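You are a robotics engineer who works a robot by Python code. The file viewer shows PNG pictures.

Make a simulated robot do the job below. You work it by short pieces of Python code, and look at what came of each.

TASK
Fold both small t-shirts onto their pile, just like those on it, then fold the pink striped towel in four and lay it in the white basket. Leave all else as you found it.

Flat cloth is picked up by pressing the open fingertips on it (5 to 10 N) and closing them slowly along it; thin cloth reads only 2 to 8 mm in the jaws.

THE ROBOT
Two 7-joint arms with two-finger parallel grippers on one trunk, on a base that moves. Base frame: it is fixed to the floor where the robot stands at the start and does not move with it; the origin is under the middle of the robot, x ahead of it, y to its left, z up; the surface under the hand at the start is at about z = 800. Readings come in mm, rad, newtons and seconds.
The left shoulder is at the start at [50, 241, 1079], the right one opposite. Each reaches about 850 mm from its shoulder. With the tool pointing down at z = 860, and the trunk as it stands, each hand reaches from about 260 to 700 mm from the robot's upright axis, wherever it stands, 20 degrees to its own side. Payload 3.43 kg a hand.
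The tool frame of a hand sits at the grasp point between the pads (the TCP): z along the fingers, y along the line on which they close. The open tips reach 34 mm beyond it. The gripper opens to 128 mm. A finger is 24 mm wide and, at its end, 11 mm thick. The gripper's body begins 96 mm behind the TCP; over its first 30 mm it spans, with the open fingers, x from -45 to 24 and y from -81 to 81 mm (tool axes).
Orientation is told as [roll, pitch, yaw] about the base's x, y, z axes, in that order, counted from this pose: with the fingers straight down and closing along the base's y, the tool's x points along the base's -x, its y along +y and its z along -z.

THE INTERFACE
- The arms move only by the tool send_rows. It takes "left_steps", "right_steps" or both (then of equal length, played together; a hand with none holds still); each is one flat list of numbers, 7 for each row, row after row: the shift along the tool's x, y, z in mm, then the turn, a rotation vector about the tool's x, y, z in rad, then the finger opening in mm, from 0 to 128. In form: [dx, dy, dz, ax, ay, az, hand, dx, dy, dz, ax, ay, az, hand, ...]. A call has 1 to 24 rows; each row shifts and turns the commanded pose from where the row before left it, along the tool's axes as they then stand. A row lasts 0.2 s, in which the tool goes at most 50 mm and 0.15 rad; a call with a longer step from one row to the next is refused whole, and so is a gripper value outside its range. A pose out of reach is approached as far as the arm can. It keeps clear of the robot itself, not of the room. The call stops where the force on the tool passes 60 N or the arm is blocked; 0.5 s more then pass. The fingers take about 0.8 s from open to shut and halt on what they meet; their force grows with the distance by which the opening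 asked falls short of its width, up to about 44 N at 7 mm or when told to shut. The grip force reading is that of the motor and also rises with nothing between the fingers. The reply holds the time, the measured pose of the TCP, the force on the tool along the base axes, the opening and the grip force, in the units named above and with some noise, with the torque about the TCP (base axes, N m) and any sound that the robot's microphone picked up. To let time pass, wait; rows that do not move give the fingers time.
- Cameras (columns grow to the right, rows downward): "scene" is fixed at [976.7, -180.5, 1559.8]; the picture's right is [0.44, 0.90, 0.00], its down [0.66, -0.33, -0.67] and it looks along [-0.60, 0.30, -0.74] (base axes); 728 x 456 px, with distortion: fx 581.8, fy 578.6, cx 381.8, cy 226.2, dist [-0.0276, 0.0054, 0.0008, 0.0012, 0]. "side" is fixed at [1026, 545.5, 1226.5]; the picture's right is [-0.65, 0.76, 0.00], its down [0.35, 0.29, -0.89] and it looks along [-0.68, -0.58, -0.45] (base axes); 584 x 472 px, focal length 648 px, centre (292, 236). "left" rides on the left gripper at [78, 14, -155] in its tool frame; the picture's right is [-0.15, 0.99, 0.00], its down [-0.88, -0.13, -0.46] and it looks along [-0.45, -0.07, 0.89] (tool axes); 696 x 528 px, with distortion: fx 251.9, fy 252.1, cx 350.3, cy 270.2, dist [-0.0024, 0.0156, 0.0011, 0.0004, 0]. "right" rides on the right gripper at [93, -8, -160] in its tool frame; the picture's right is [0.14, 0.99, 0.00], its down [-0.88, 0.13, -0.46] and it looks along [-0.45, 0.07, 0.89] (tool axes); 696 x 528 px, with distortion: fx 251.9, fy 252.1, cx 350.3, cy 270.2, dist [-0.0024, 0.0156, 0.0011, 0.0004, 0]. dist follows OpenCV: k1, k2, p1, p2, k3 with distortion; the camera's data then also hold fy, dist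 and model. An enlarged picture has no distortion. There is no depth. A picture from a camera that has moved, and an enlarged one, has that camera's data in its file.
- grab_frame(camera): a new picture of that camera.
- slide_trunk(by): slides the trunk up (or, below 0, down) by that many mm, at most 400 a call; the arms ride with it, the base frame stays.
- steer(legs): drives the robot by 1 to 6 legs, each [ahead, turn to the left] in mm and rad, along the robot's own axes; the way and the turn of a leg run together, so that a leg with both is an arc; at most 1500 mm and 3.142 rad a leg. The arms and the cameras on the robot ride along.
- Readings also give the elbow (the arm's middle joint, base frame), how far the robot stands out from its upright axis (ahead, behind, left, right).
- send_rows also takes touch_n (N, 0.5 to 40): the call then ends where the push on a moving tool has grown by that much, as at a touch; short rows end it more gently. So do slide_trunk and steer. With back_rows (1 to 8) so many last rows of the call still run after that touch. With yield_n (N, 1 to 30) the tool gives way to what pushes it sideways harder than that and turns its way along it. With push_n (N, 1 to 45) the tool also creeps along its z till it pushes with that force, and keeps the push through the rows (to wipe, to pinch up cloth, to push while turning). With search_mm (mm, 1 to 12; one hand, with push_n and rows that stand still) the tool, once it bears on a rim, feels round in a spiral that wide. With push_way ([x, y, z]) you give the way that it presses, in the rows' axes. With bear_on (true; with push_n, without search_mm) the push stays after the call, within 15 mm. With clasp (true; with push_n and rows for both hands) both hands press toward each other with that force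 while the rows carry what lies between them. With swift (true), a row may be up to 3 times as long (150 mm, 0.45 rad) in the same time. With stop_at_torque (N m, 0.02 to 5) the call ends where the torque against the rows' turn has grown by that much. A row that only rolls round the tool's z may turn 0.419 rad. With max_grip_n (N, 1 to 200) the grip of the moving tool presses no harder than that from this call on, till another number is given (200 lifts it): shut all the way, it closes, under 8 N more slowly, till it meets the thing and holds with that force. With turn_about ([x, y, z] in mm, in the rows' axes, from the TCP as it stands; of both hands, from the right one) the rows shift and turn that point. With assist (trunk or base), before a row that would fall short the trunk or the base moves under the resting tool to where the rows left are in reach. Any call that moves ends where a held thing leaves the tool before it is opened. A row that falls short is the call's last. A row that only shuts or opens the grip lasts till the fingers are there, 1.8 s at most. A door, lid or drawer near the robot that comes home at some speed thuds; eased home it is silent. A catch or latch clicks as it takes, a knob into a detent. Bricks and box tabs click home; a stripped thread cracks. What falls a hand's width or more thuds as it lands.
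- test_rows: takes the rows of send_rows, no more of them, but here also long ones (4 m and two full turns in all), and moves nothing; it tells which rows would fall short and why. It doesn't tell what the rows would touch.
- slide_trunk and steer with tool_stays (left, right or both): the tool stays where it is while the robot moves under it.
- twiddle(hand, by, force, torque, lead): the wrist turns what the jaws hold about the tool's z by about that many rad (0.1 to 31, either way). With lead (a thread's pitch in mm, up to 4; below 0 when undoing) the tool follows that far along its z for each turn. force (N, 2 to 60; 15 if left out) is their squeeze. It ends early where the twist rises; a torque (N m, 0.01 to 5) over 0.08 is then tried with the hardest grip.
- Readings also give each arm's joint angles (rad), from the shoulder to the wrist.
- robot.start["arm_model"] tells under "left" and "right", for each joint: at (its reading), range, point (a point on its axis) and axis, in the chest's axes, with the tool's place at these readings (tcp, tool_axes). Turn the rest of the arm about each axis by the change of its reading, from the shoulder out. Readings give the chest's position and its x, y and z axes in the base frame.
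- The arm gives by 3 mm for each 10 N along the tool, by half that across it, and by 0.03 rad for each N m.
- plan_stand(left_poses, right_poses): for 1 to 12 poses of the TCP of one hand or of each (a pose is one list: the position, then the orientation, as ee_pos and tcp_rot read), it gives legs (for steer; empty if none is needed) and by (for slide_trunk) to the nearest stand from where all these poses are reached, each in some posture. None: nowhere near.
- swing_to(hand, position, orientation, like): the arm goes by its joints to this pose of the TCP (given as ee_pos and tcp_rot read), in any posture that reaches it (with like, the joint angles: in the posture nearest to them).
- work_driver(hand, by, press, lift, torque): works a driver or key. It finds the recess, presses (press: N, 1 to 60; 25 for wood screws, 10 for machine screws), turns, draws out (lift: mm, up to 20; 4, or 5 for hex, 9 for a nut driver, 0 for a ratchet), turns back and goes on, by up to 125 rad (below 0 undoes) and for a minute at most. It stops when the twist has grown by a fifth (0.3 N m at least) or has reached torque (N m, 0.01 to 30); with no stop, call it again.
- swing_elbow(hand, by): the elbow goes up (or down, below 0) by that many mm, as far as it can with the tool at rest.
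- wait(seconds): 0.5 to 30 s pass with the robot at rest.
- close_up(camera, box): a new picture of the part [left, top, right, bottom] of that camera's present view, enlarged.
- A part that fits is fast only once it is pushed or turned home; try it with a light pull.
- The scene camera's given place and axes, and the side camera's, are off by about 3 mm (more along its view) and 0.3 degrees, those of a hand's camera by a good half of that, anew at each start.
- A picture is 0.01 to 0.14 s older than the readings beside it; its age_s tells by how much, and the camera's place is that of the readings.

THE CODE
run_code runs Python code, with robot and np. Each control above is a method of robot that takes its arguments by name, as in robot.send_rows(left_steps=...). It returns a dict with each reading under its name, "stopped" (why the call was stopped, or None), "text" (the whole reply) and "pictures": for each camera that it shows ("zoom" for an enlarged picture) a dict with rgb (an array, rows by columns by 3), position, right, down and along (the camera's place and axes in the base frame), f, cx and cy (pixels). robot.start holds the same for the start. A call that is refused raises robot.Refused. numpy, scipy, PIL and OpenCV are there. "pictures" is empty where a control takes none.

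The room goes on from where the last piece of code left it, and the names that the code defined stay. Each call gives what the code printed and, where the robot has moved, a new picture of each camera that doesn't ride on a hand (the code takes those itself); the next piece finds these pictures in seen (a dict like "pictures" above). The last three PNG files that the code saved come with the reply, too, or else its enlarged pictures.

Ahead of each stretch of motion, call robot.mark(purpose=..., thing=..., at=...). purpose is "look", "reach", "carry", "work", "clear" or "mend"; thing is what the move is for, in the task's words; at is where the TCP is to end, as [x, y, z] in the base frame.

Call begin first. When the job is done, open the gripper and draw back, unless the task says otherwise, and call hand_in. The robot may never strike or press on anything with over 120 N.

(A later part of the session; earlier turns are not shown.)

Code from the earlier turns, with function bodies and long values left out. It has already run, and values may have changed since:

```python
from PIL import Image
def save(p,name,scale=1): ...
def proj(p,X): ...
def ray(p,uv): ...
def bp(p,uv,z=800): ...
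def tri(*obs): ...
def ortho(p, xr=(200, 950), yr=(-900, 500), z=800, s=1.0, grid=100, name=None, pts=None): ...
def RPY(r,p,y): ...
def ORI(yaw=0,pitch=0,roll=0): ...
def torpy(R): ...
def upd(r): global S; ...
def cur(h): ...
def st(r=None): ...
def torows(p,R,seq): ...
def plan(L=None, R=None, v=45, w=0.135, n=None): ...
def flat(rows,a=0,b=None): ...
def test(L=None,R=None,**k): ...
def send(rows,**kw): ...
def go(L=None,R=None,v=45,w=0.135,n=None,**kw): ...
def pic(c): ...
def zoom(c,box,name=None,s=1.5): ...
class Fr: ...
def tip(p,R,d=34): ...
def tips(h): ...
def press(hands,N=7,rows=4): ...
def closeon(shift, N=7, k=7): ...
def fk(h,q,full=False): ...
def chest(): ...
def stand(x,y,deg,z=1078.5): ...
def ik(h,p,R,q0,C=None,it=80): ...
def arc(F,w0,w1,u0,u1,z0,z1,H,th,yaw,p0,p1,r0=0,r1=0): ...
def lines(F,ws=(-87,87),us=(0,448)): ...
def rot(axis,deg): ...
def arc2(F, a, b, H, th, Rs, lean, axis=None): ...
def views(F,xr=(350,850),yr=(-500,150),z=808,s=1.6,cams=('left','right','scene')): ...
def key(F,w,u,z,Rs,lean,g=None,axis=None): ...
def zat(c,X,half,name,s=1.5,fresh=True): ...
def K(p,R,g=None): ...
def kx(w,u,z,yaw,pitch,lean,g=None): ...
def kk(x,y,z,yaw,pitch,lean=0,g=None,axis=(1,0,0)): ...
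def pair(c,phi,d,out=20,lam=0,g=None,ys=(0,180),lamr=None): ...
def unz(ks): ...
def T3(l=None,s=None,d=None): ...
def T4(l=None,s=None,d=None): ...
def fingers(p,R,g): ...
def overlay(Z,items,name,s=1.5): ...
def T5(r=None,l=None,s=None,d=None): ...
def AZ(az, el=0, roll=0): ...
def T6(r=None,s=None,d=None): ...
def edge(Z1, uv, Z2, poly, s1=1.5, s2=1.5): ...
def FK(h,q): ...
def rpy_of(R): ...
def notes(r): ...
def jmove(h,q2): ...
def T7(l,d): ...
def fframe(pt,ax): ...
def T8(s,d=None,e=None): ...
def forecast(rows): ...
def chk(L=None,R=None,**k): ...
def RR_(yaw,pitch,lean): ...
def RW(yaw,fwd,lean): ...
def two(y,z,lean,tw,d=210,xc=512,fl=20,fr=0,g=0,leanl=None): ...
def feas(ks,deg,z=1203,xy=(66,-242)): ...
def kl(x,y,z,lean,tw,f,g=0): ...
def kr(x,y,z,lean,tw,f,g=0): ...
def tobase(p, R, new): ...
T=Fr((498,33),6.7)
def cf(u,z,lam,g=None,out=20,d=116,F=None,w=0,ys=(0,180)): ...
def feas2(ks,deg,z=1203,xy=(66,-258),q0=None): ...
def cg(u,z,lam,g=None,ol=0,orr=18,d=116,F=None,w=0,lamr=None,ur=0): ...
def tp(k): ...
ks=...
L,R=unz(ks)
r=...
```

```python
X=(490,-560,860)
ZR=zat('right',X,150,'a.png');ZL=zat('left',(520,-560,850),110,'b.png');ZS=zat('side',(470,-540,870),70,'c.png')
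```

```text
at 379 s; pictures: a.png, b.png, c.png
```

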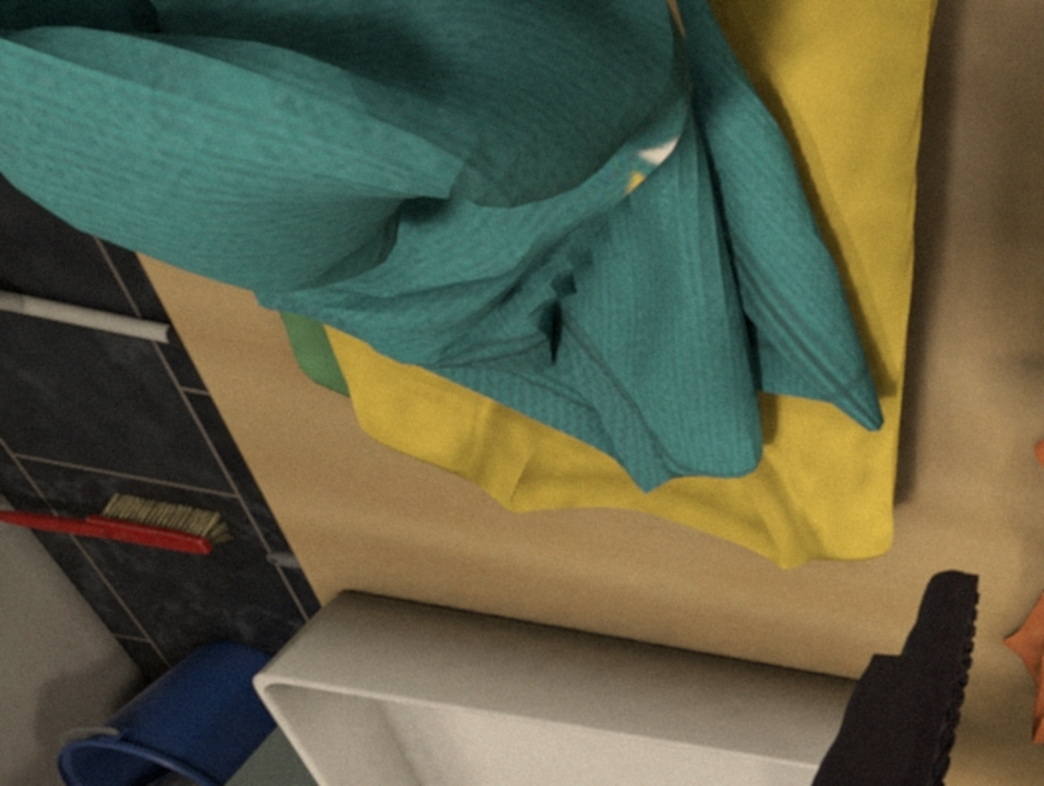

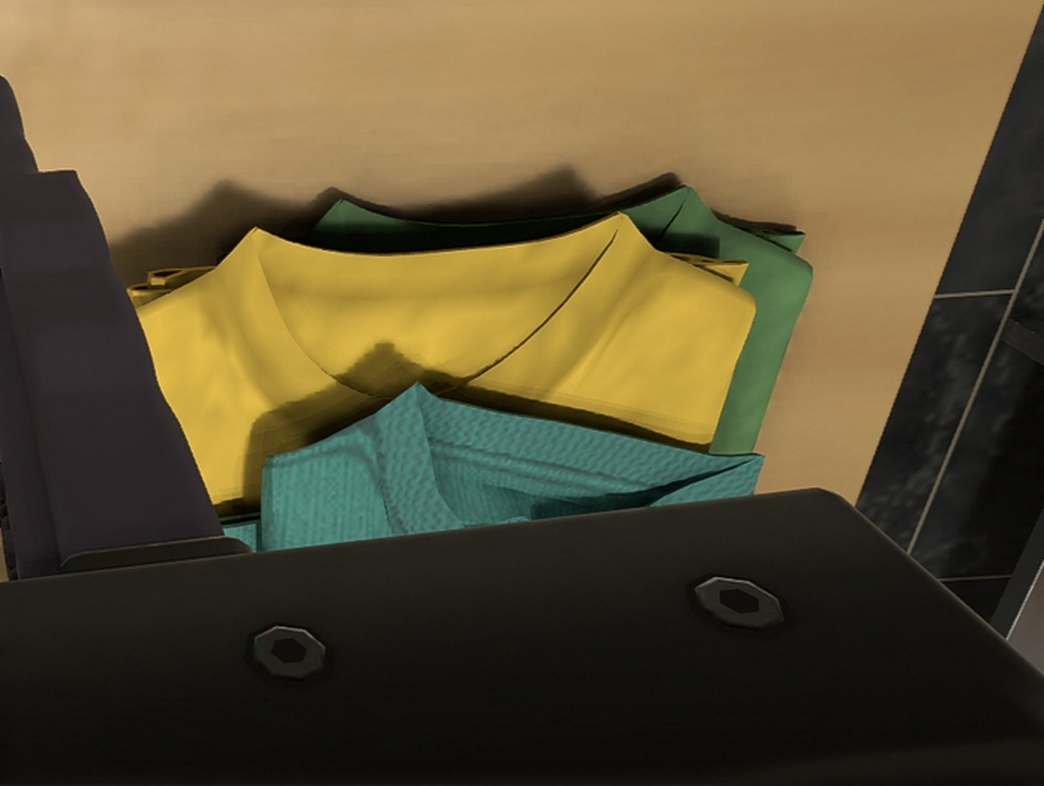

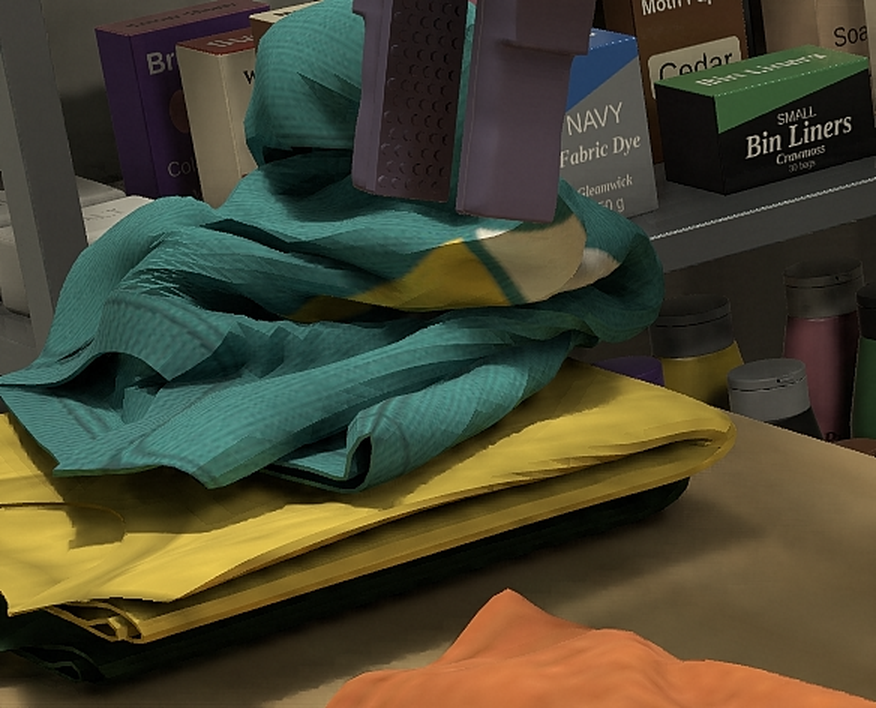

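```python
def t3(*a):
    X,e=tri(*[(Z,np.array(uv)/1.5) for Z,uv in a]);return X.round(1),e
print('teal tip +y',t3((ZR,(648,492)),(ZL,(418,383))),t3((ZR,(648,492)),(ZL,(418,383)),(ZS,(55,473))))
print('teal sh +y',t3((ZR,(757,470)),(ZL,(265,455))),t3((ZR,(757,470)),(ZL,(265,455)),(ZS,(212,488))))
print('teal tip -y',t3((ZR,(258,296)),(ZL,(765,456))),t3((ZR,(410,362)),(ZL,(765,456))))
print('yel tip +y',t3((ZR,(790,570)),(ZL,(256,228))))
print('yel tip -y',t3((ZR,(512,510)),(ZL,(620,212))))
print('yel sh -y',t3((ZR,(365,437)),(ZL,(752,298))))
print('green sh -y',t3((ZR,(305,372)),(ZL,(810,265))))
for uv in[(340,198),(688,185),(810,265)]: print('green',bp(ZL,np.array(uv)/1.5,818))
```

```text
teal tip +y (array([ 524.7, -528.1,  849.1]), [1.1, 1.1]) (array([ 525.3, -528.2,  850.5]), [2.2, 0.4, 1.9])
teal sh +y (array([ 502.9, -490. ,  851.3]), [0.5, 0.5]) (array([ 502.5, -489.9,  850.6]), [1.1, 0.2, 1.0])
teal tip -y (array([ 490.3, -638.5,  841.1]), [0.2, 0.2]) (array([ 502.6, -611.4,  849.6]), [14.9, 14.9])
yel tip +y (array([ 563.9, -485. ,  829.8]), [1.1, 1.1])
yel tip -y (array([ 564.6, -585.9,  828.6]), [0.5, 0.5])
yel sh -y (array([ 539.7, -625.4,  834.8]), [1.0, 1.0])
green sh -y (array([ 536.7, -657.8,  811.4]), [0.5, 0.5])
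green [ 566.57864499 -512.69840295  818.        ]
green [ 567.30334832 -609.21391274  818.        ]
green [ 540.5835562  -651.37943887  818.        ]
at 379 s; pictures: none, as the robot has not moved
```

```python
k3=pair((522,-568,918),76,185,12,0,34)
L=[K((640,-378,950),ORI(160),32),K((600,-420,950),RW(112,0,-6),34),k3[0]]
R=[K((512,-520,975),RW(-15,8,0),32),K((515,-650,965),RW(-70,0,8),34),k3[1]]
if chk(L,R):
    robot.mark(purpose='mend',thing='teal t-shirt',at=[float(v) for v in L[-1][0]])
    r=go(L,R);notes(r);st()
    ZR=zat('right',(480,-620,850),170,'a.png');ZL=zat('left',(490,-540,850),170,'b.png');ZS=zat('side',(470,-540,870),70,'c.png')
```

```text
17 rows; every row is in reach
   left lowest elbow (16, array([ 510., -127., 1199.])) limit margin (np.float64(0.49), 'j6', 3) q end [ 1.57  0.24 -1.63  1.31 -1.49  1.32 -0.35]
   right lowest elbow (16, array([ 192., -756., 1228.])) limit margin (np.float64(0.53), 'j6', 11) q end [ 1.7   0.63 -1.85  1.28 -1.22  1.32 -1.15]
  ! left joints allow a turn about the tool's z of: [2.618, -3.316]
  ! right joints allow a turn about the tool's z of: [4.363, -1.745]
  ! stops so far: 2
t 382.4 stop None base [62.7, -259.5, -0.404] chest [66.6, -258.9, 1200.0]
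  left [ 546.4 -471.5  949.8] rpy [-0.5 12.  76. ] F [0.  2.9 0.2] w 33.0 gf 0.0 elb [510.0, -127.0, 1196.0] q [ 1.56  0.24 -1.62  1.32 -1.5   1.32 -0.34]
  right [ 497.5 -664.7  951.3] rpy [  -0.2   12.  -104. ] F [-0.8 -2.   0.1] w 33.0 gf 0.0 elb [192.0, -756.0, 1228.0] q [ 1.7   0.63 -1.85  1.27 -1.21  1.32 -1.15]
at 382 s; pictures: scene, side, a.png, b.png, c.png
```

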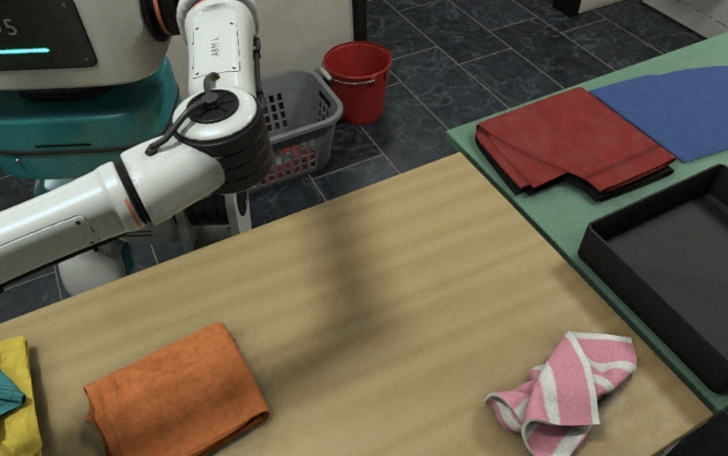

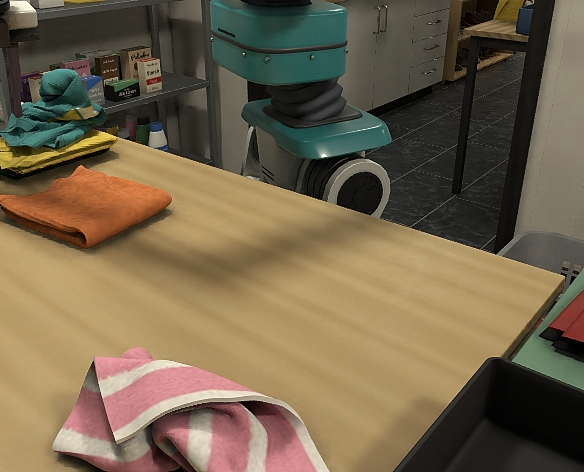

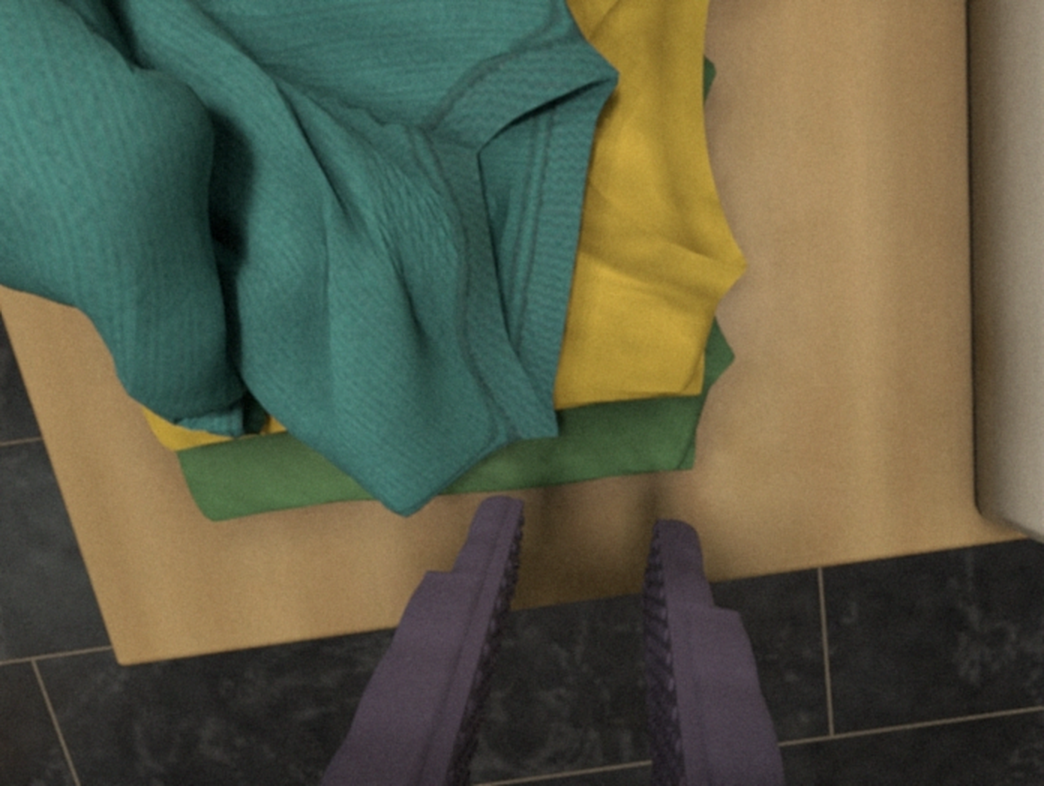

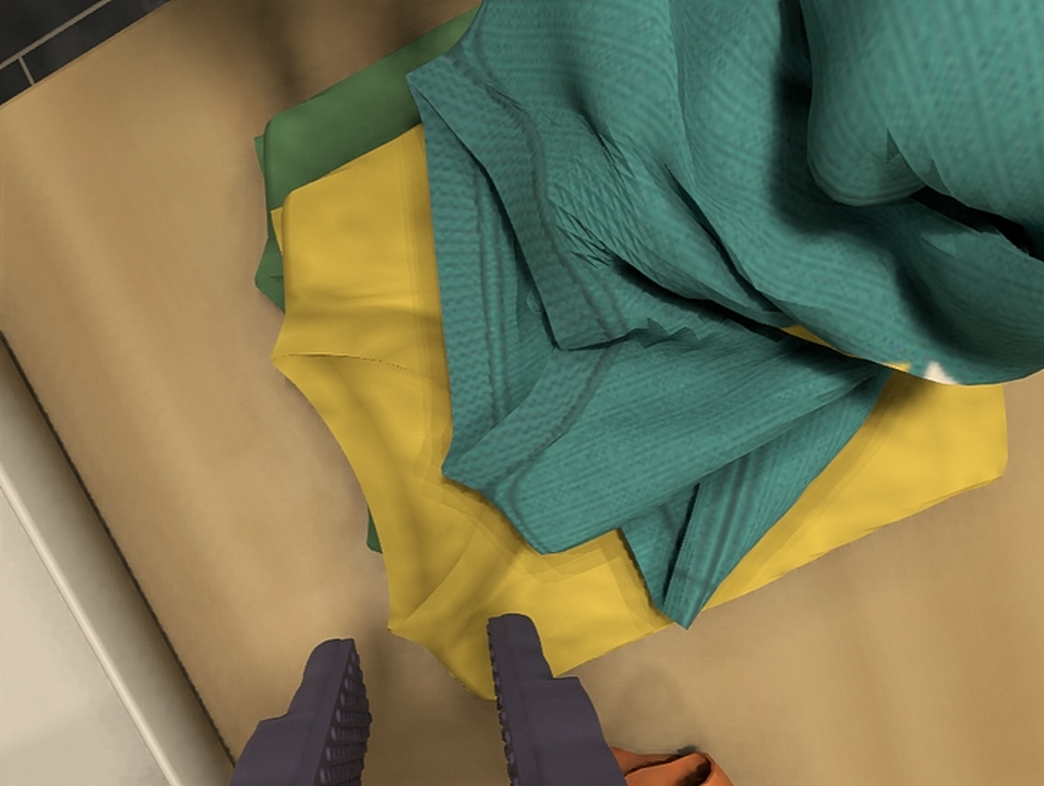

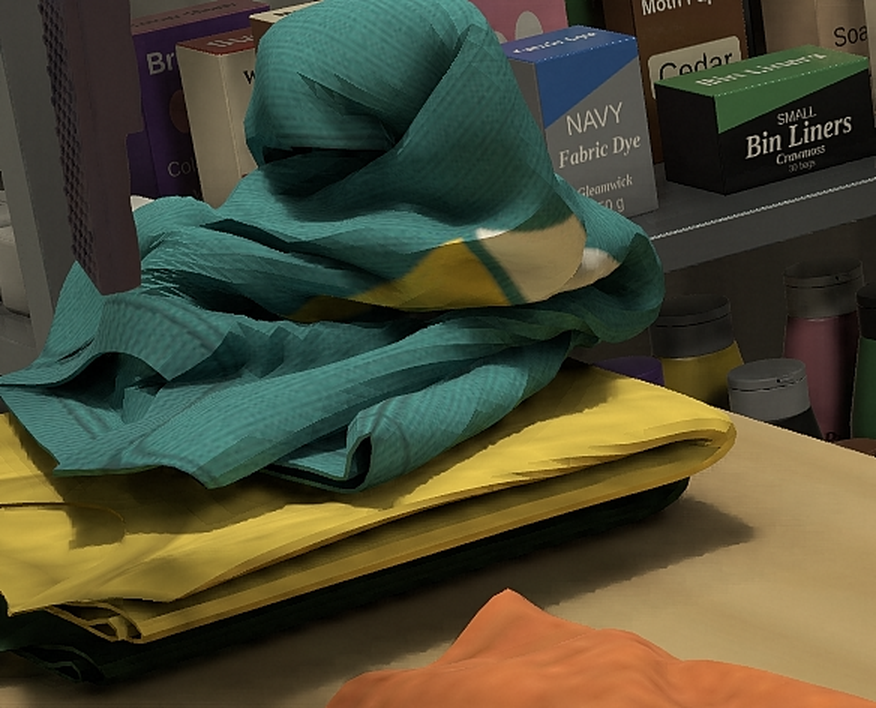

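```python
for z in (825,840,855):print(z,bp(ZR,np.array((405,516))/1.5,z).round(1),bp(ZR,np.array((512,440))/1.5,z).round(1),bp(ZR,np.array((248,390))/1.5,z).round(1))
print('tip',t3((ZR,(557,434)),(ZL,(406,75))))
ZL2=zat('left',(450,-650,840),90,'b.png');ZR2=zat('right',(450,-650,840),70,'a.png');ZL3=zat('left',(500,-495,850),70,'c.png')
```

```text
825 [ 426.4 -661.8  825. ] [ 471.4 -637.1  825. ] [ 377.4 -608.9  825. ]
840 [ 430.4 -659.1  840. ] [ 473.1 -635.7  840. ] [ 384. -609.  840.]
855 [ 434.5 -656.4  855. ] [ 474.9 -634.3  855. ] [ 390.5 -609.   855. ]
tip (array([ 490.6, -635.1,  844. ]), [0.9, 0.9])
at 382 s; pictures: b.png, a.png, c.png
```

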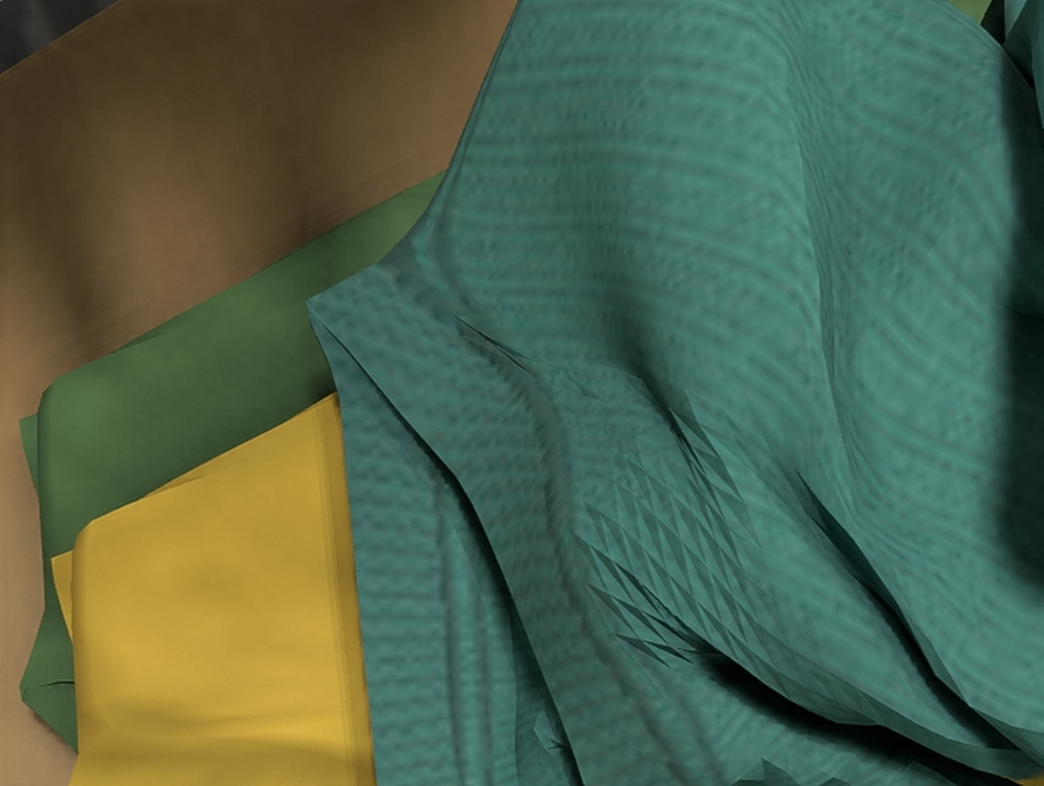

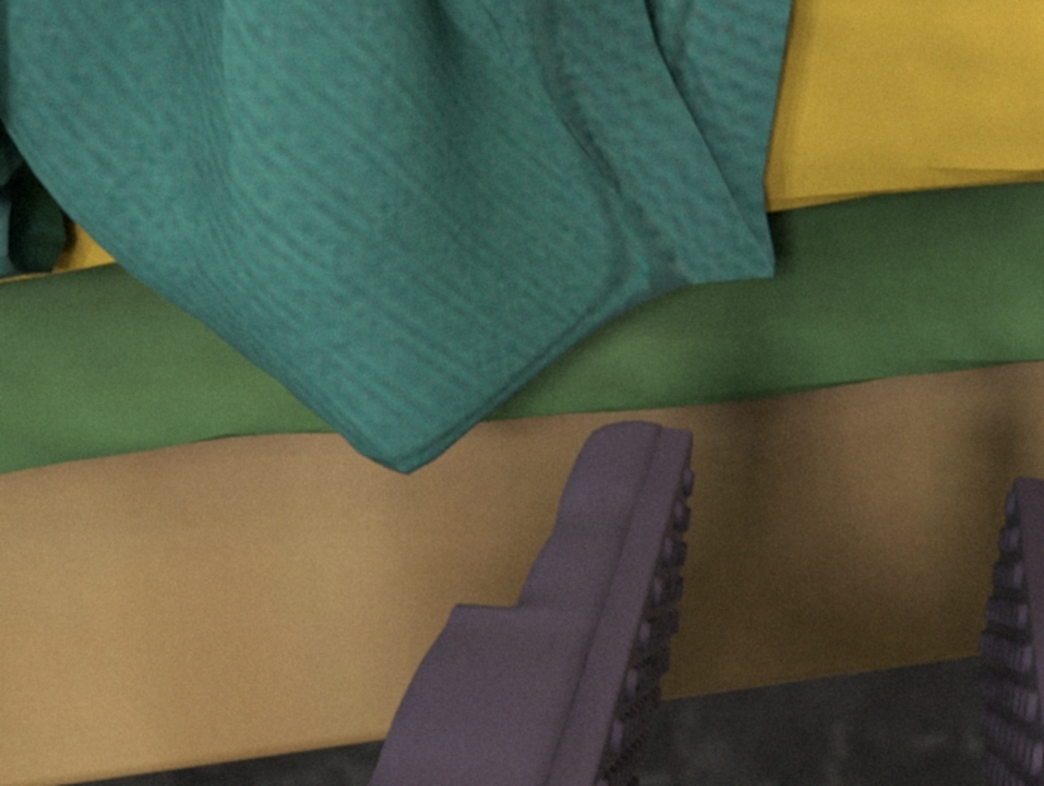

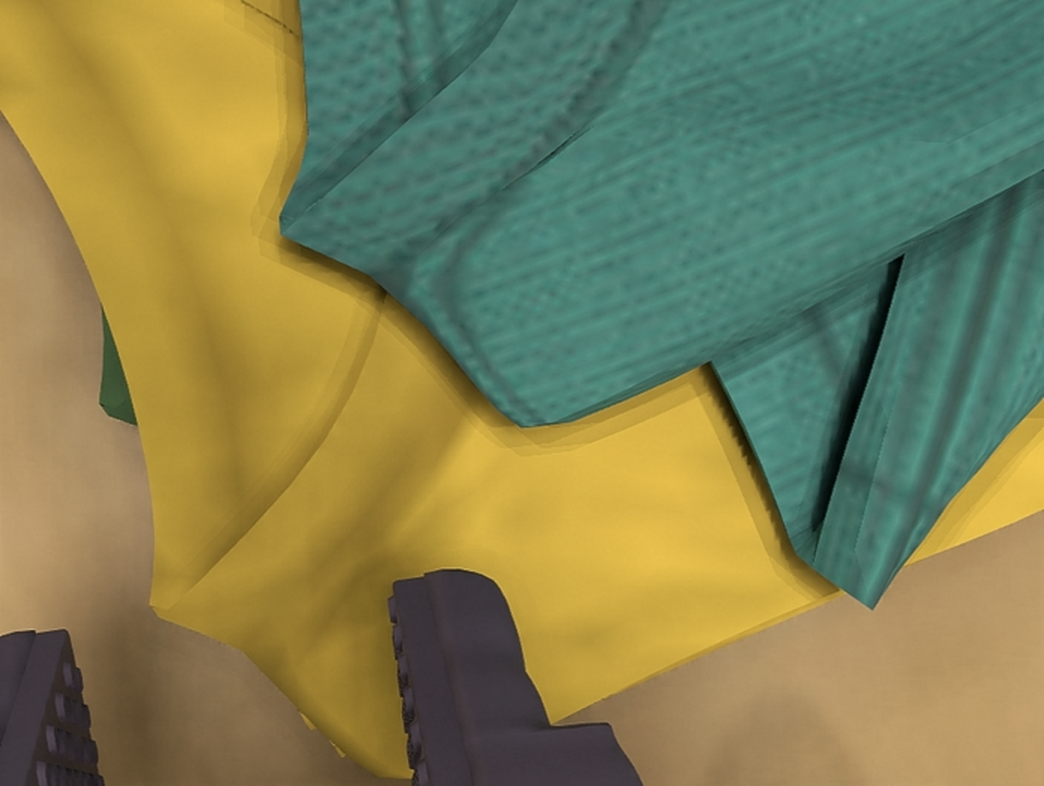

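```python
def ray(Z,uv):
    a=bp(Z,np.array(uv)/1.5,800);c=np.array(Z['position'],float);d=a-c;return c,d/np.linalg.norm(d)
c1,d1=ray(ZL2,(447,172));_,d2=ray(ZL2,(520,0));n=np.cross(d1,d2)
for uv in[(620,308),(520,385),(410,472)]:
    c,d=ray(ZR2,uv);t=((c1-c)@n)/(d@n);print((c+t*d).round(1),round(float(d@n/np.linalg.norm(n)),2))
print(t3((ZR2,(652,290)),(ZL2,(415,240))))
print(t3((ZR2,(772,277)),(ZL2,(306,302))))
```

```text
Traceback (most recent call last):
  File "code2", line 19, in bp
    o,d=ray(p,uv);return o+d*(z-o[2])/d[2]
        ~~~^^^^^^
  File "code179", line 2, in ray
    a=bp(Z,np.array(uv)/1.5,800);c=np.array(Z['position'],float);d=a-c;return c,d/np.linalg.norm(d)
  File "code2", line 19, in bp
    o,d=ray(p,uv);return o+d*(z-o[2])/d[2]
        ~~~^^^^^^
  File "code179", line 2, in ray
    a=bp(Z,np.array(uv)/1.5,800);c=np.array(Z['position'],float);d=a-c;return c,d/np.linalg.norm(d)
RecursionError: maximum recursion depth exceeded
at 382 s; pictures: none, as the robot has not moved
```

```python
import linecache
src=''.join(linecache.getlines('code2'));i=src.index('def ray');j=src.index('def bp');print(src[i:j]);exec(src[i:j])
c1,d1=ray(ZL2,np.array((447,172))/1.5);_,d2=ray(ZL2,np.array((520,0))/1.5);nn=np.cross(d1,d2)
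for uv in[(620,308),(520,385),(410,472)]:
    c_,d_=ray(ZR2,np.array(uv)/1.5);t_=((c1-c_)@nn)/(d_@nn);print((c_+t_*d_).round(1),round(float(d_@nn/np.linalg.norm(nn)/np.linalg.norm(d_)),2))
print(t3((ZR2,(652,290)),(ZL2,(415,240))))
print(t3((ZR2,(772,277)),(ZL2,(306,302))))
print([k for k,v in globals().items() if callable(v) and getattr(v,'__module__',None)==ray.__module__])
```

```text
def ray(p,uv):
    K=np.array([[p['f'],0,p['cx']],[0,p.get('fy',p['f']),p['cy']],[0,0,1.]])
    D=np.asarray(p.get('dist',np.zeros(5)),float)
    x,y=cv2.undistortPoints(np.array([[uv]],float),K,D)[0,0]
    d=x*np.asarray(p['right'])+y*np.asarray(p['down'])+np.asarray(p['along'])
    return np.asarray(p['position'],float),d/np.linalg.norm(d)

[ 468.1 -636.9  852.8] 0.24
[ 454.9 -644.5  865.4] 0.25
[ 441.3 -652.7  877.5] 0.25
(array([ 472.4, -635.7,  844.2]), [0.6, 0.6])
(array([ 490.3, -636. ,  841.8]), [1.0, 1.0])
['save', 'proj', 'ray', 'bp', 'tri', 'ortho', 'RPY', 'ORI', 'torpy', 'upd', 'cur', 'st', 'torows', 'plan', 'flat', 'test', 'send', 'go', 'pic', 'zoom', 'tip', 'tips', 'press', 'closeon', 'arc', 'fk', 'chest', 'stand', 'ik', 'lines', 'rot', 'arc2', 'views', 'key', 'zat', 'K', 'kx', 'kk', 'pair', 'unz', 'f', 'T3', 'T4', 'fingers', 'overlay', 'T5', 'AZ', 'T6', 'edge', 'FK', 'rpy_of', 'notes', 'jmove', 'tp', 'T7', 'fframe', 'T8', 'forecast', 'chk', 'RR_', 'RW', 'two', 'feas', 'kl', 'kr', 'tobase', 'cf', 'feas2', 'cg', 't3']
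at 382 s; pictures: none, as the robot has not moved
```

```python
def toward(az,lean,yaw):  # fingers lean toward azimuth az
    a=np.radians(az);return rot((np.sin(a),-np.cos(a),0),lean)@ORI(yaw)
RLg=toward(230,12,140);RRg=toward(90,22,-180);print(RLg[:,2].round(2),RRg[:,2].round(2))
pL=np.array((495,-499,843.));pR=np.array((443,-640,851.))
ZL=zat('left',(495,-510,850),90,'b.png');ZR=zat('right',(450,-640,850),90,'a.png');ZS=zat('side',(470,-540,870),70,'c.png')
overlay(ZL,[(pL,RLg,40)],'b.png');overlay(ZR,[(pR,RRg,44)],'a.png');overlay(ZS,[(pL,RLg,40),(pR,RRg,44)],'c.png')
print(proj(ZS,np.array((441.3,-652.7,877.5)))*1.5)
L=[K(pL-RLg[:,2]*48,RLg,40),K(pL,RLg,40)];R=[K(pR-RRg[:,2]*58,RRg,44),K(pR,RRg,44)]
chk(L,R,n=[0,3])
```

```text
[-0.13 -0.16 -0.98] [ 0.    0.37 -0.93]
[ 95.10490434 237.58000017]
13 rows; every row is in reach
   left lowest elbow (12, array([ 497., -162., 1160.])) limit margin (np.float64(0.52), 'j2', 12) q end [ 1.45  0.12 -1.7   1.22 -1.49  1.25  0.79]
   right lowest elbow (12, array([ 163., -775., 1205.])) limit margin (np.float64(0.58), 'j3', 12) q end [ 1.63  0.74 -1.99  1.37 -1.03  1.16  0.03]
at 382 s; pictures: scene, side, b.png, a.png, c.png
```

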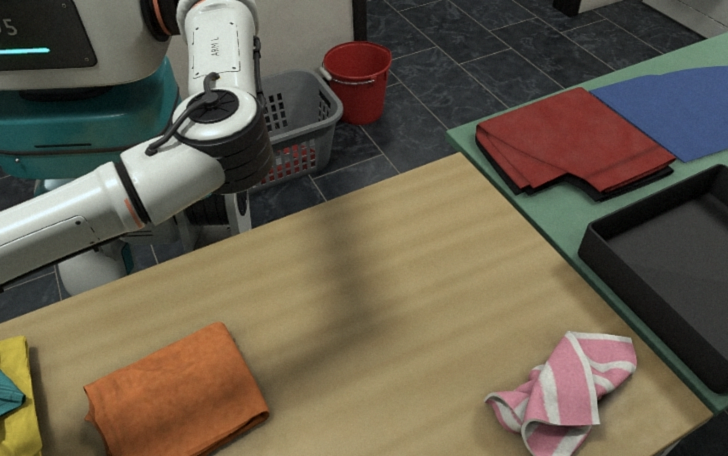

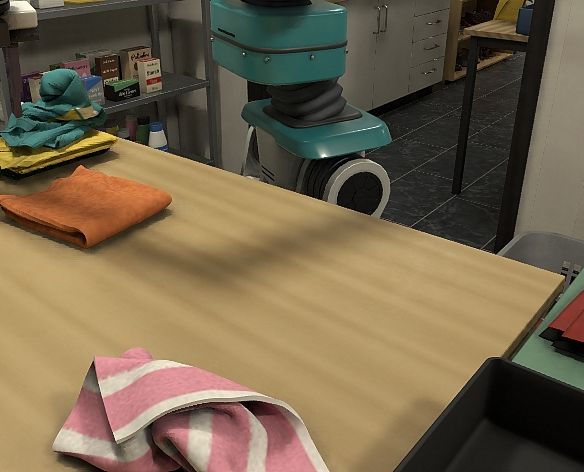

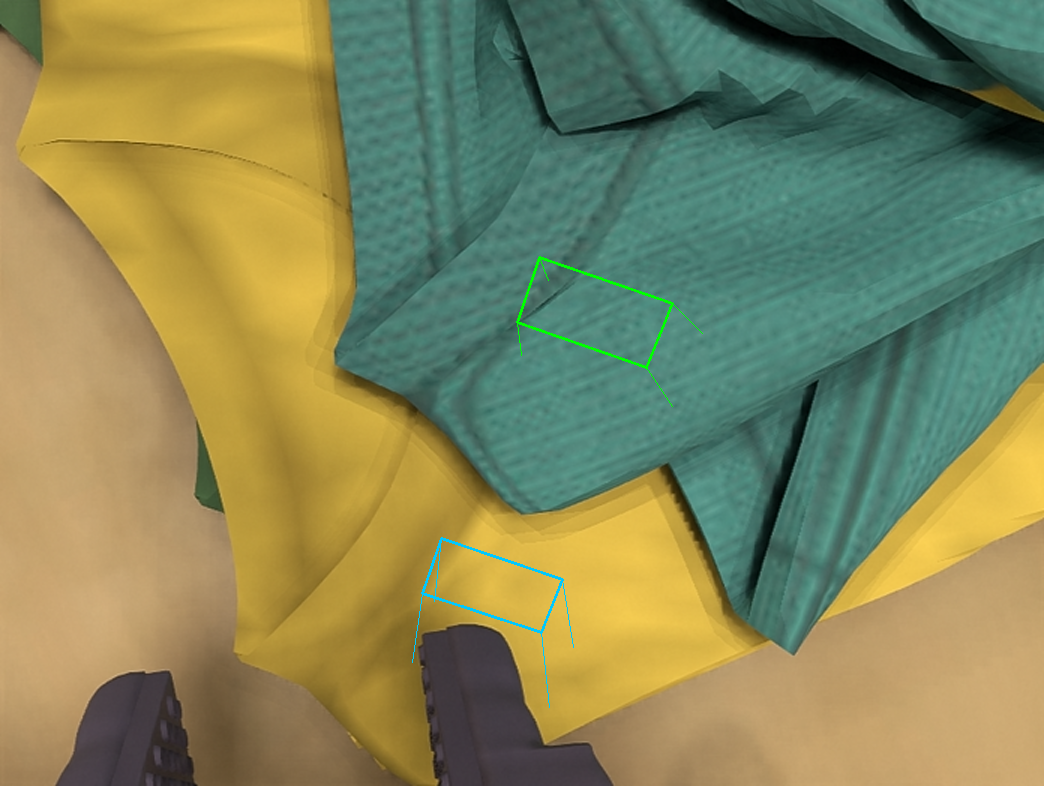

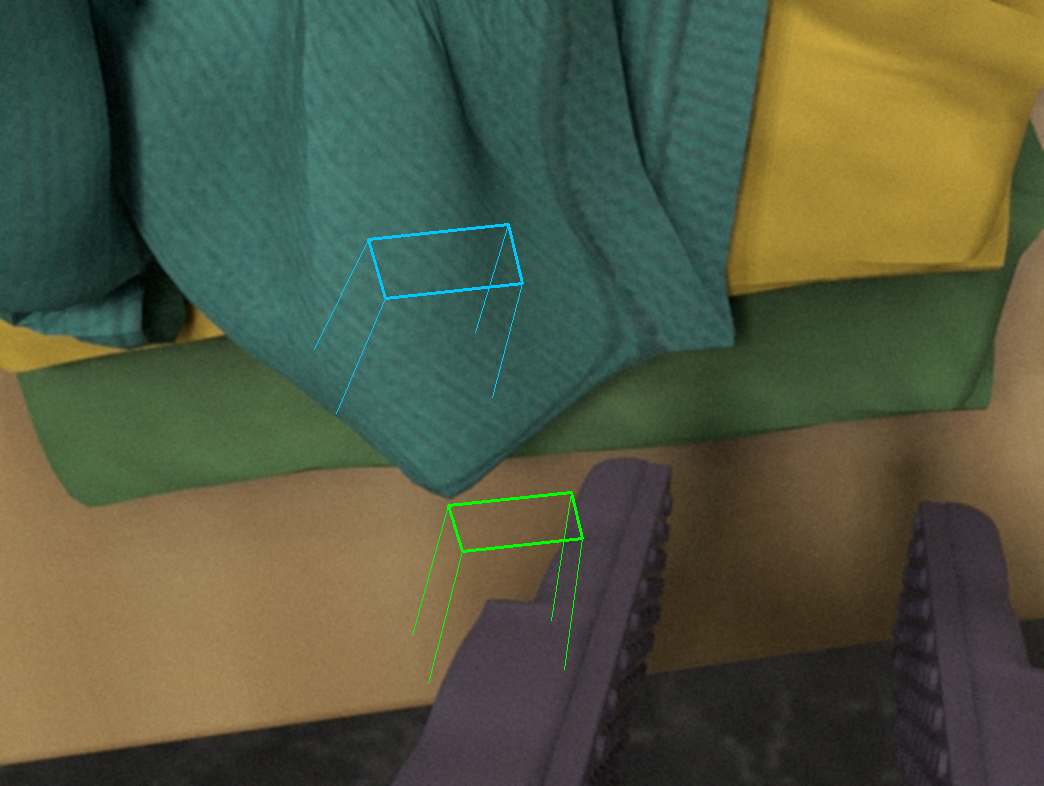

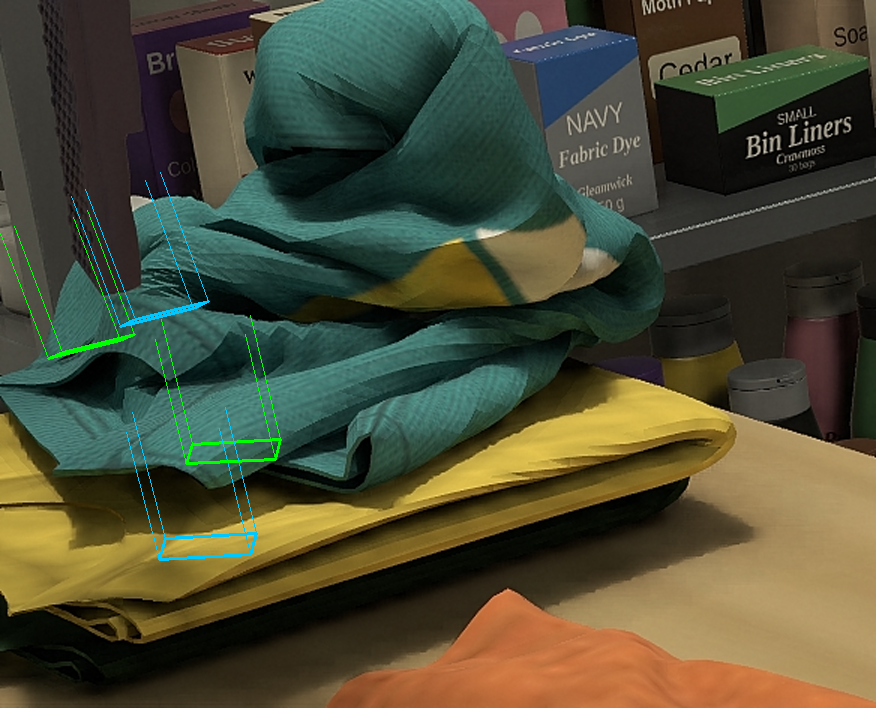

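```python
pL=np.array((497.5,-497.5,843.));pR=np.array((442,-639,851.))
L=[K(pL-RLg[:,2]*48,RLg,35),K(pL,RLg,35)];R=[K(pR-RRg[:,2]*62,RRg,44),K(pR,RRg,44)]
r=go(L,R,n=[0,3]);notes(r);st()
ZL=zat('left',(495,-500,850),80,'b.png');ZR=zat('right',(445,-640,850),80,'a.png');ZS=zat('side',(470,-540,870),70,'c.png')
```

```text
! left joints allow a turn about the tool's z of: [3.665, -2.269]
  ! right joints allow a turn about the tool's z of: [3.142, -3.142]
  ! stops so far: 2
t 385.5 stop None base [62.7, -259.5, -0.404] chest [66.3, -258.8, 1199.2]
  left [ 501.8 -491.4  878.5] rpy [ 1.18e+01 -1.00e-01  1.40e+02] F [0.1 3.2 5.6] w 34.0 gf 0.5 elb [497.0, -161.0, 1164.0] q [ 1.47  0.12 -1.71  1.22 -1.46  1.24  0.78]
  right [ 441.9 -651.6  882.3] rpy [ -22.2    0.  -180. ] F [-2.9 -2.6 -1.5] w 44.2 gf 0.0 elb [162.0, -776.0, 1203.0] q [ 1.62  0.75 -1.98  1.37 -1.04  1.17  0.04]
at 386 s; pictures: scene, side, b.png, a.png, c.png
```

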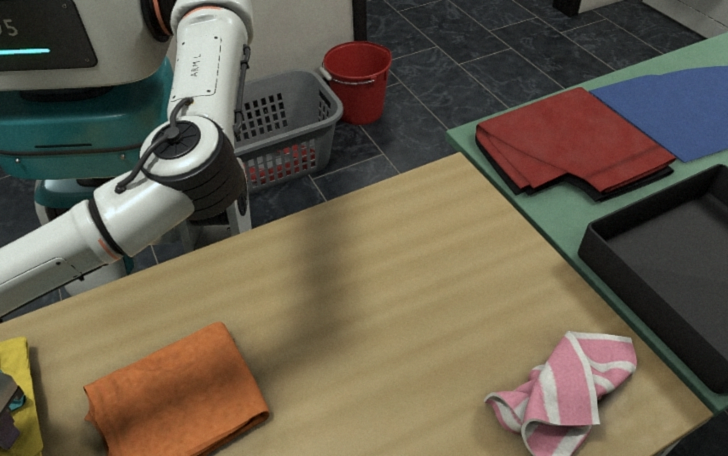

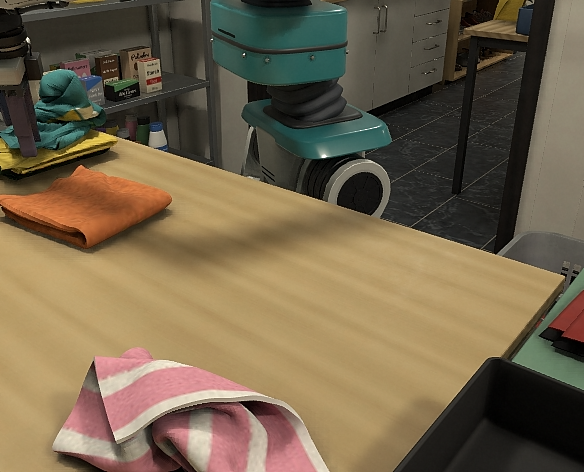

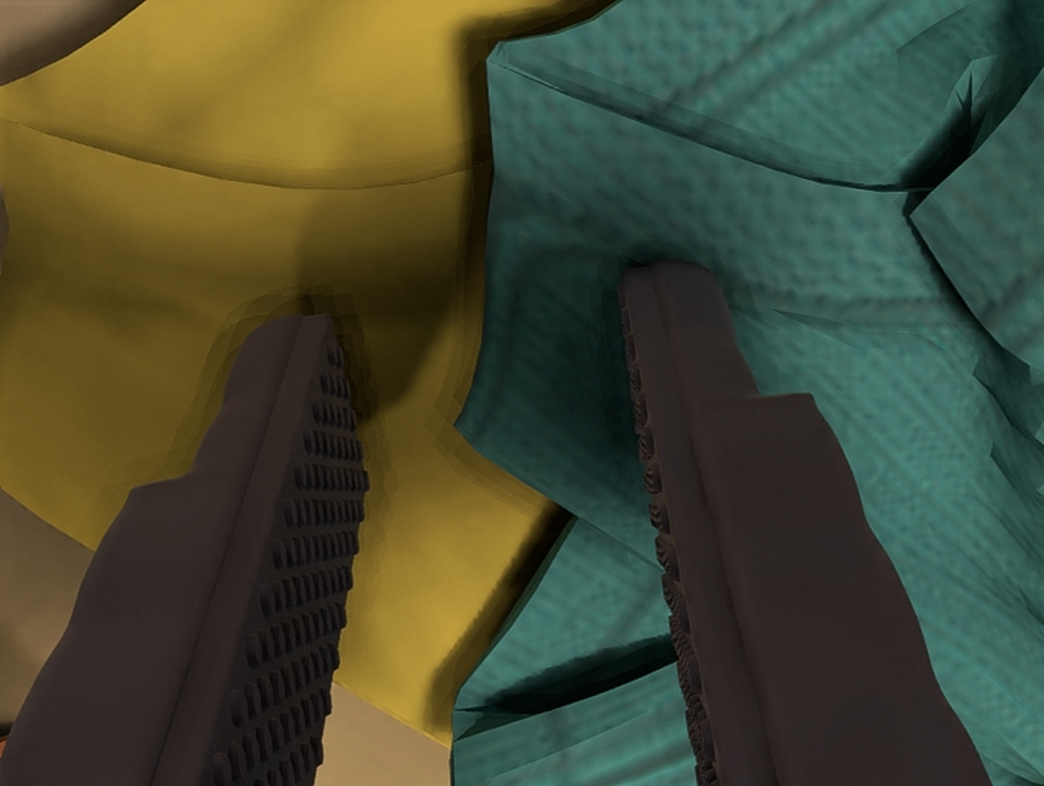

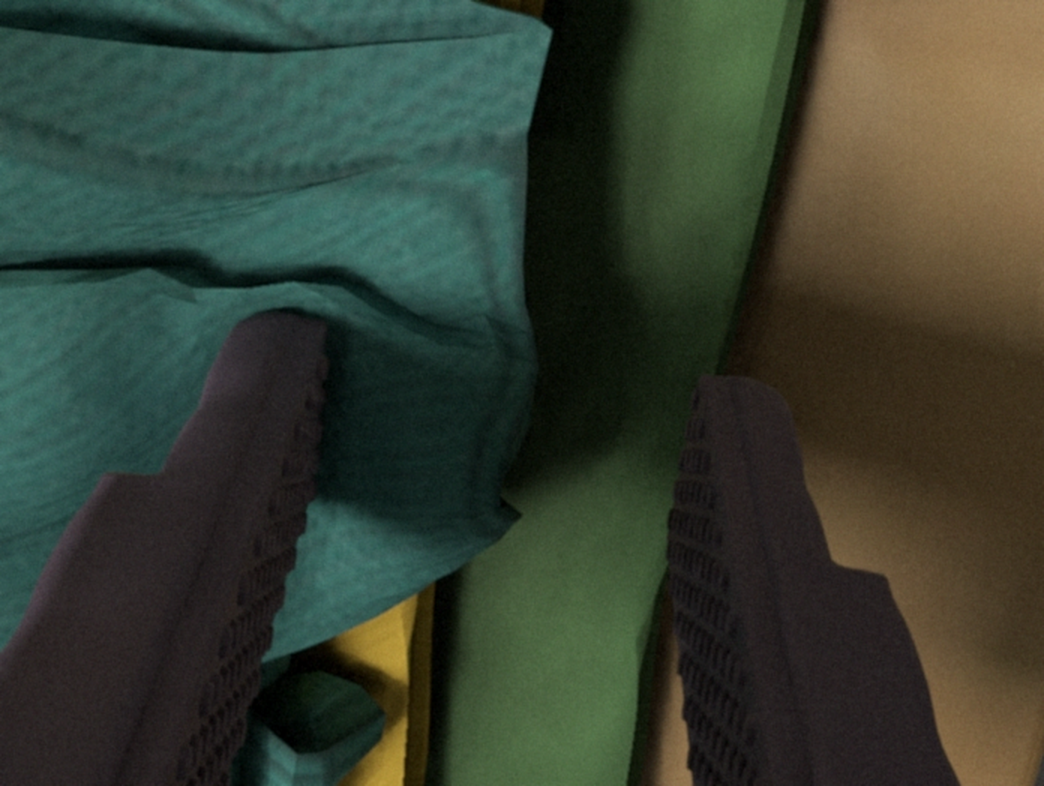

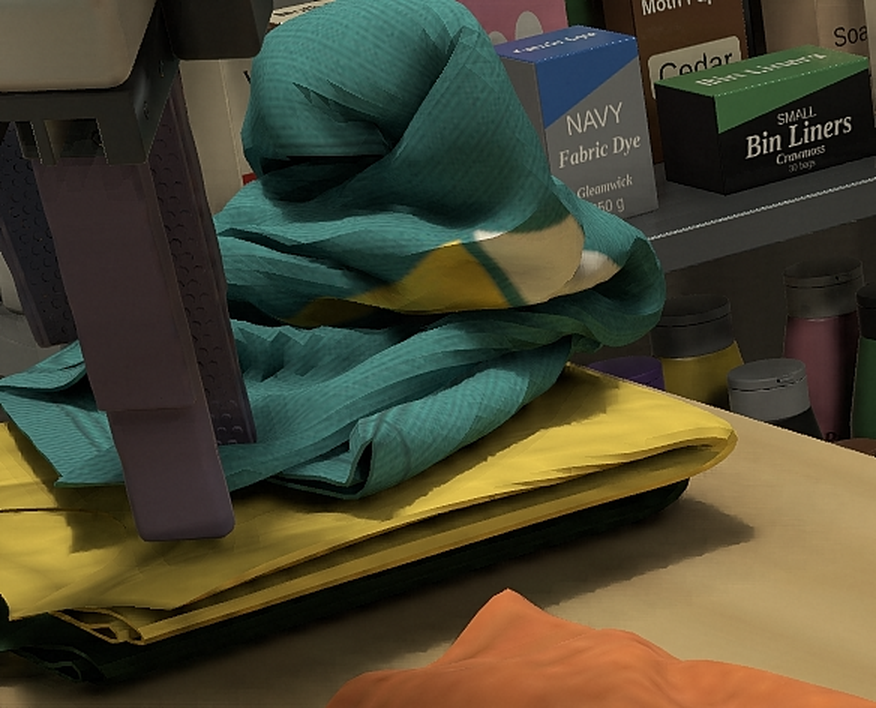

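```python
k=7
rows={'left':[[0,15/k,1.5/k,0,0,0,35*(1-(i+1)/k)] for i in range(k)]+[[0,0,0,0,0,0,0]]*2,
      'right':[[0,-17/k,3/k,0,0,0,44*(1-(i+1)/k)] for i in range(k)]+[[0,0,0,0,0,0,0]]*2}
r=send(rows);notes(r);st();print(tips('left'),tips('right'))
ZL=zat('left',(495,-500,850),80,'b.png');ZR=zat('right',(445,-640,850),80,'a.png');ZS=zat('side',(470,-540,870),70,'c.png')
```

```text
! left joints allow a turn about the tool's z of: [3.665, -2.269]
  ! right joints allow a turn about the tool's z of: [3.142, -3.142]
  ! stops so far: 2
t 387.8 stop None base [62.7, -259.5, -0.404] chest [66.4, -258.7, 1199.2]
  left [ 493.1 -502.2  879.5] rpy [ 1.210e+01 -1.000e-01  1.402e+02] F [2.2 3.4 3.9] w 3.6 gf 7.7 elb [494.0, -171.0, 1164.0] q [ 1.47  0.09 -1.71  1.21 -1.47  1.24  0.8 ]
  right [ 442.2 -635.   886.4] rpy [-2.21e+01  1.00e-01 -1.80e+02] F [-2.4 -2.8 -2.7] w 2.6 gf 9.3 elb [163.0, -775.0, 1206.0] q [ 1.63  0.74 -1.98  1.42 -1.06  1.15  0.09]
[ 488.49102982 -507.62852041  846.25411965] [ 442.26821092 -622.19951132  854.90170105]
at 388 s; pictures: scene, side, b.png, a.png, c.png
```

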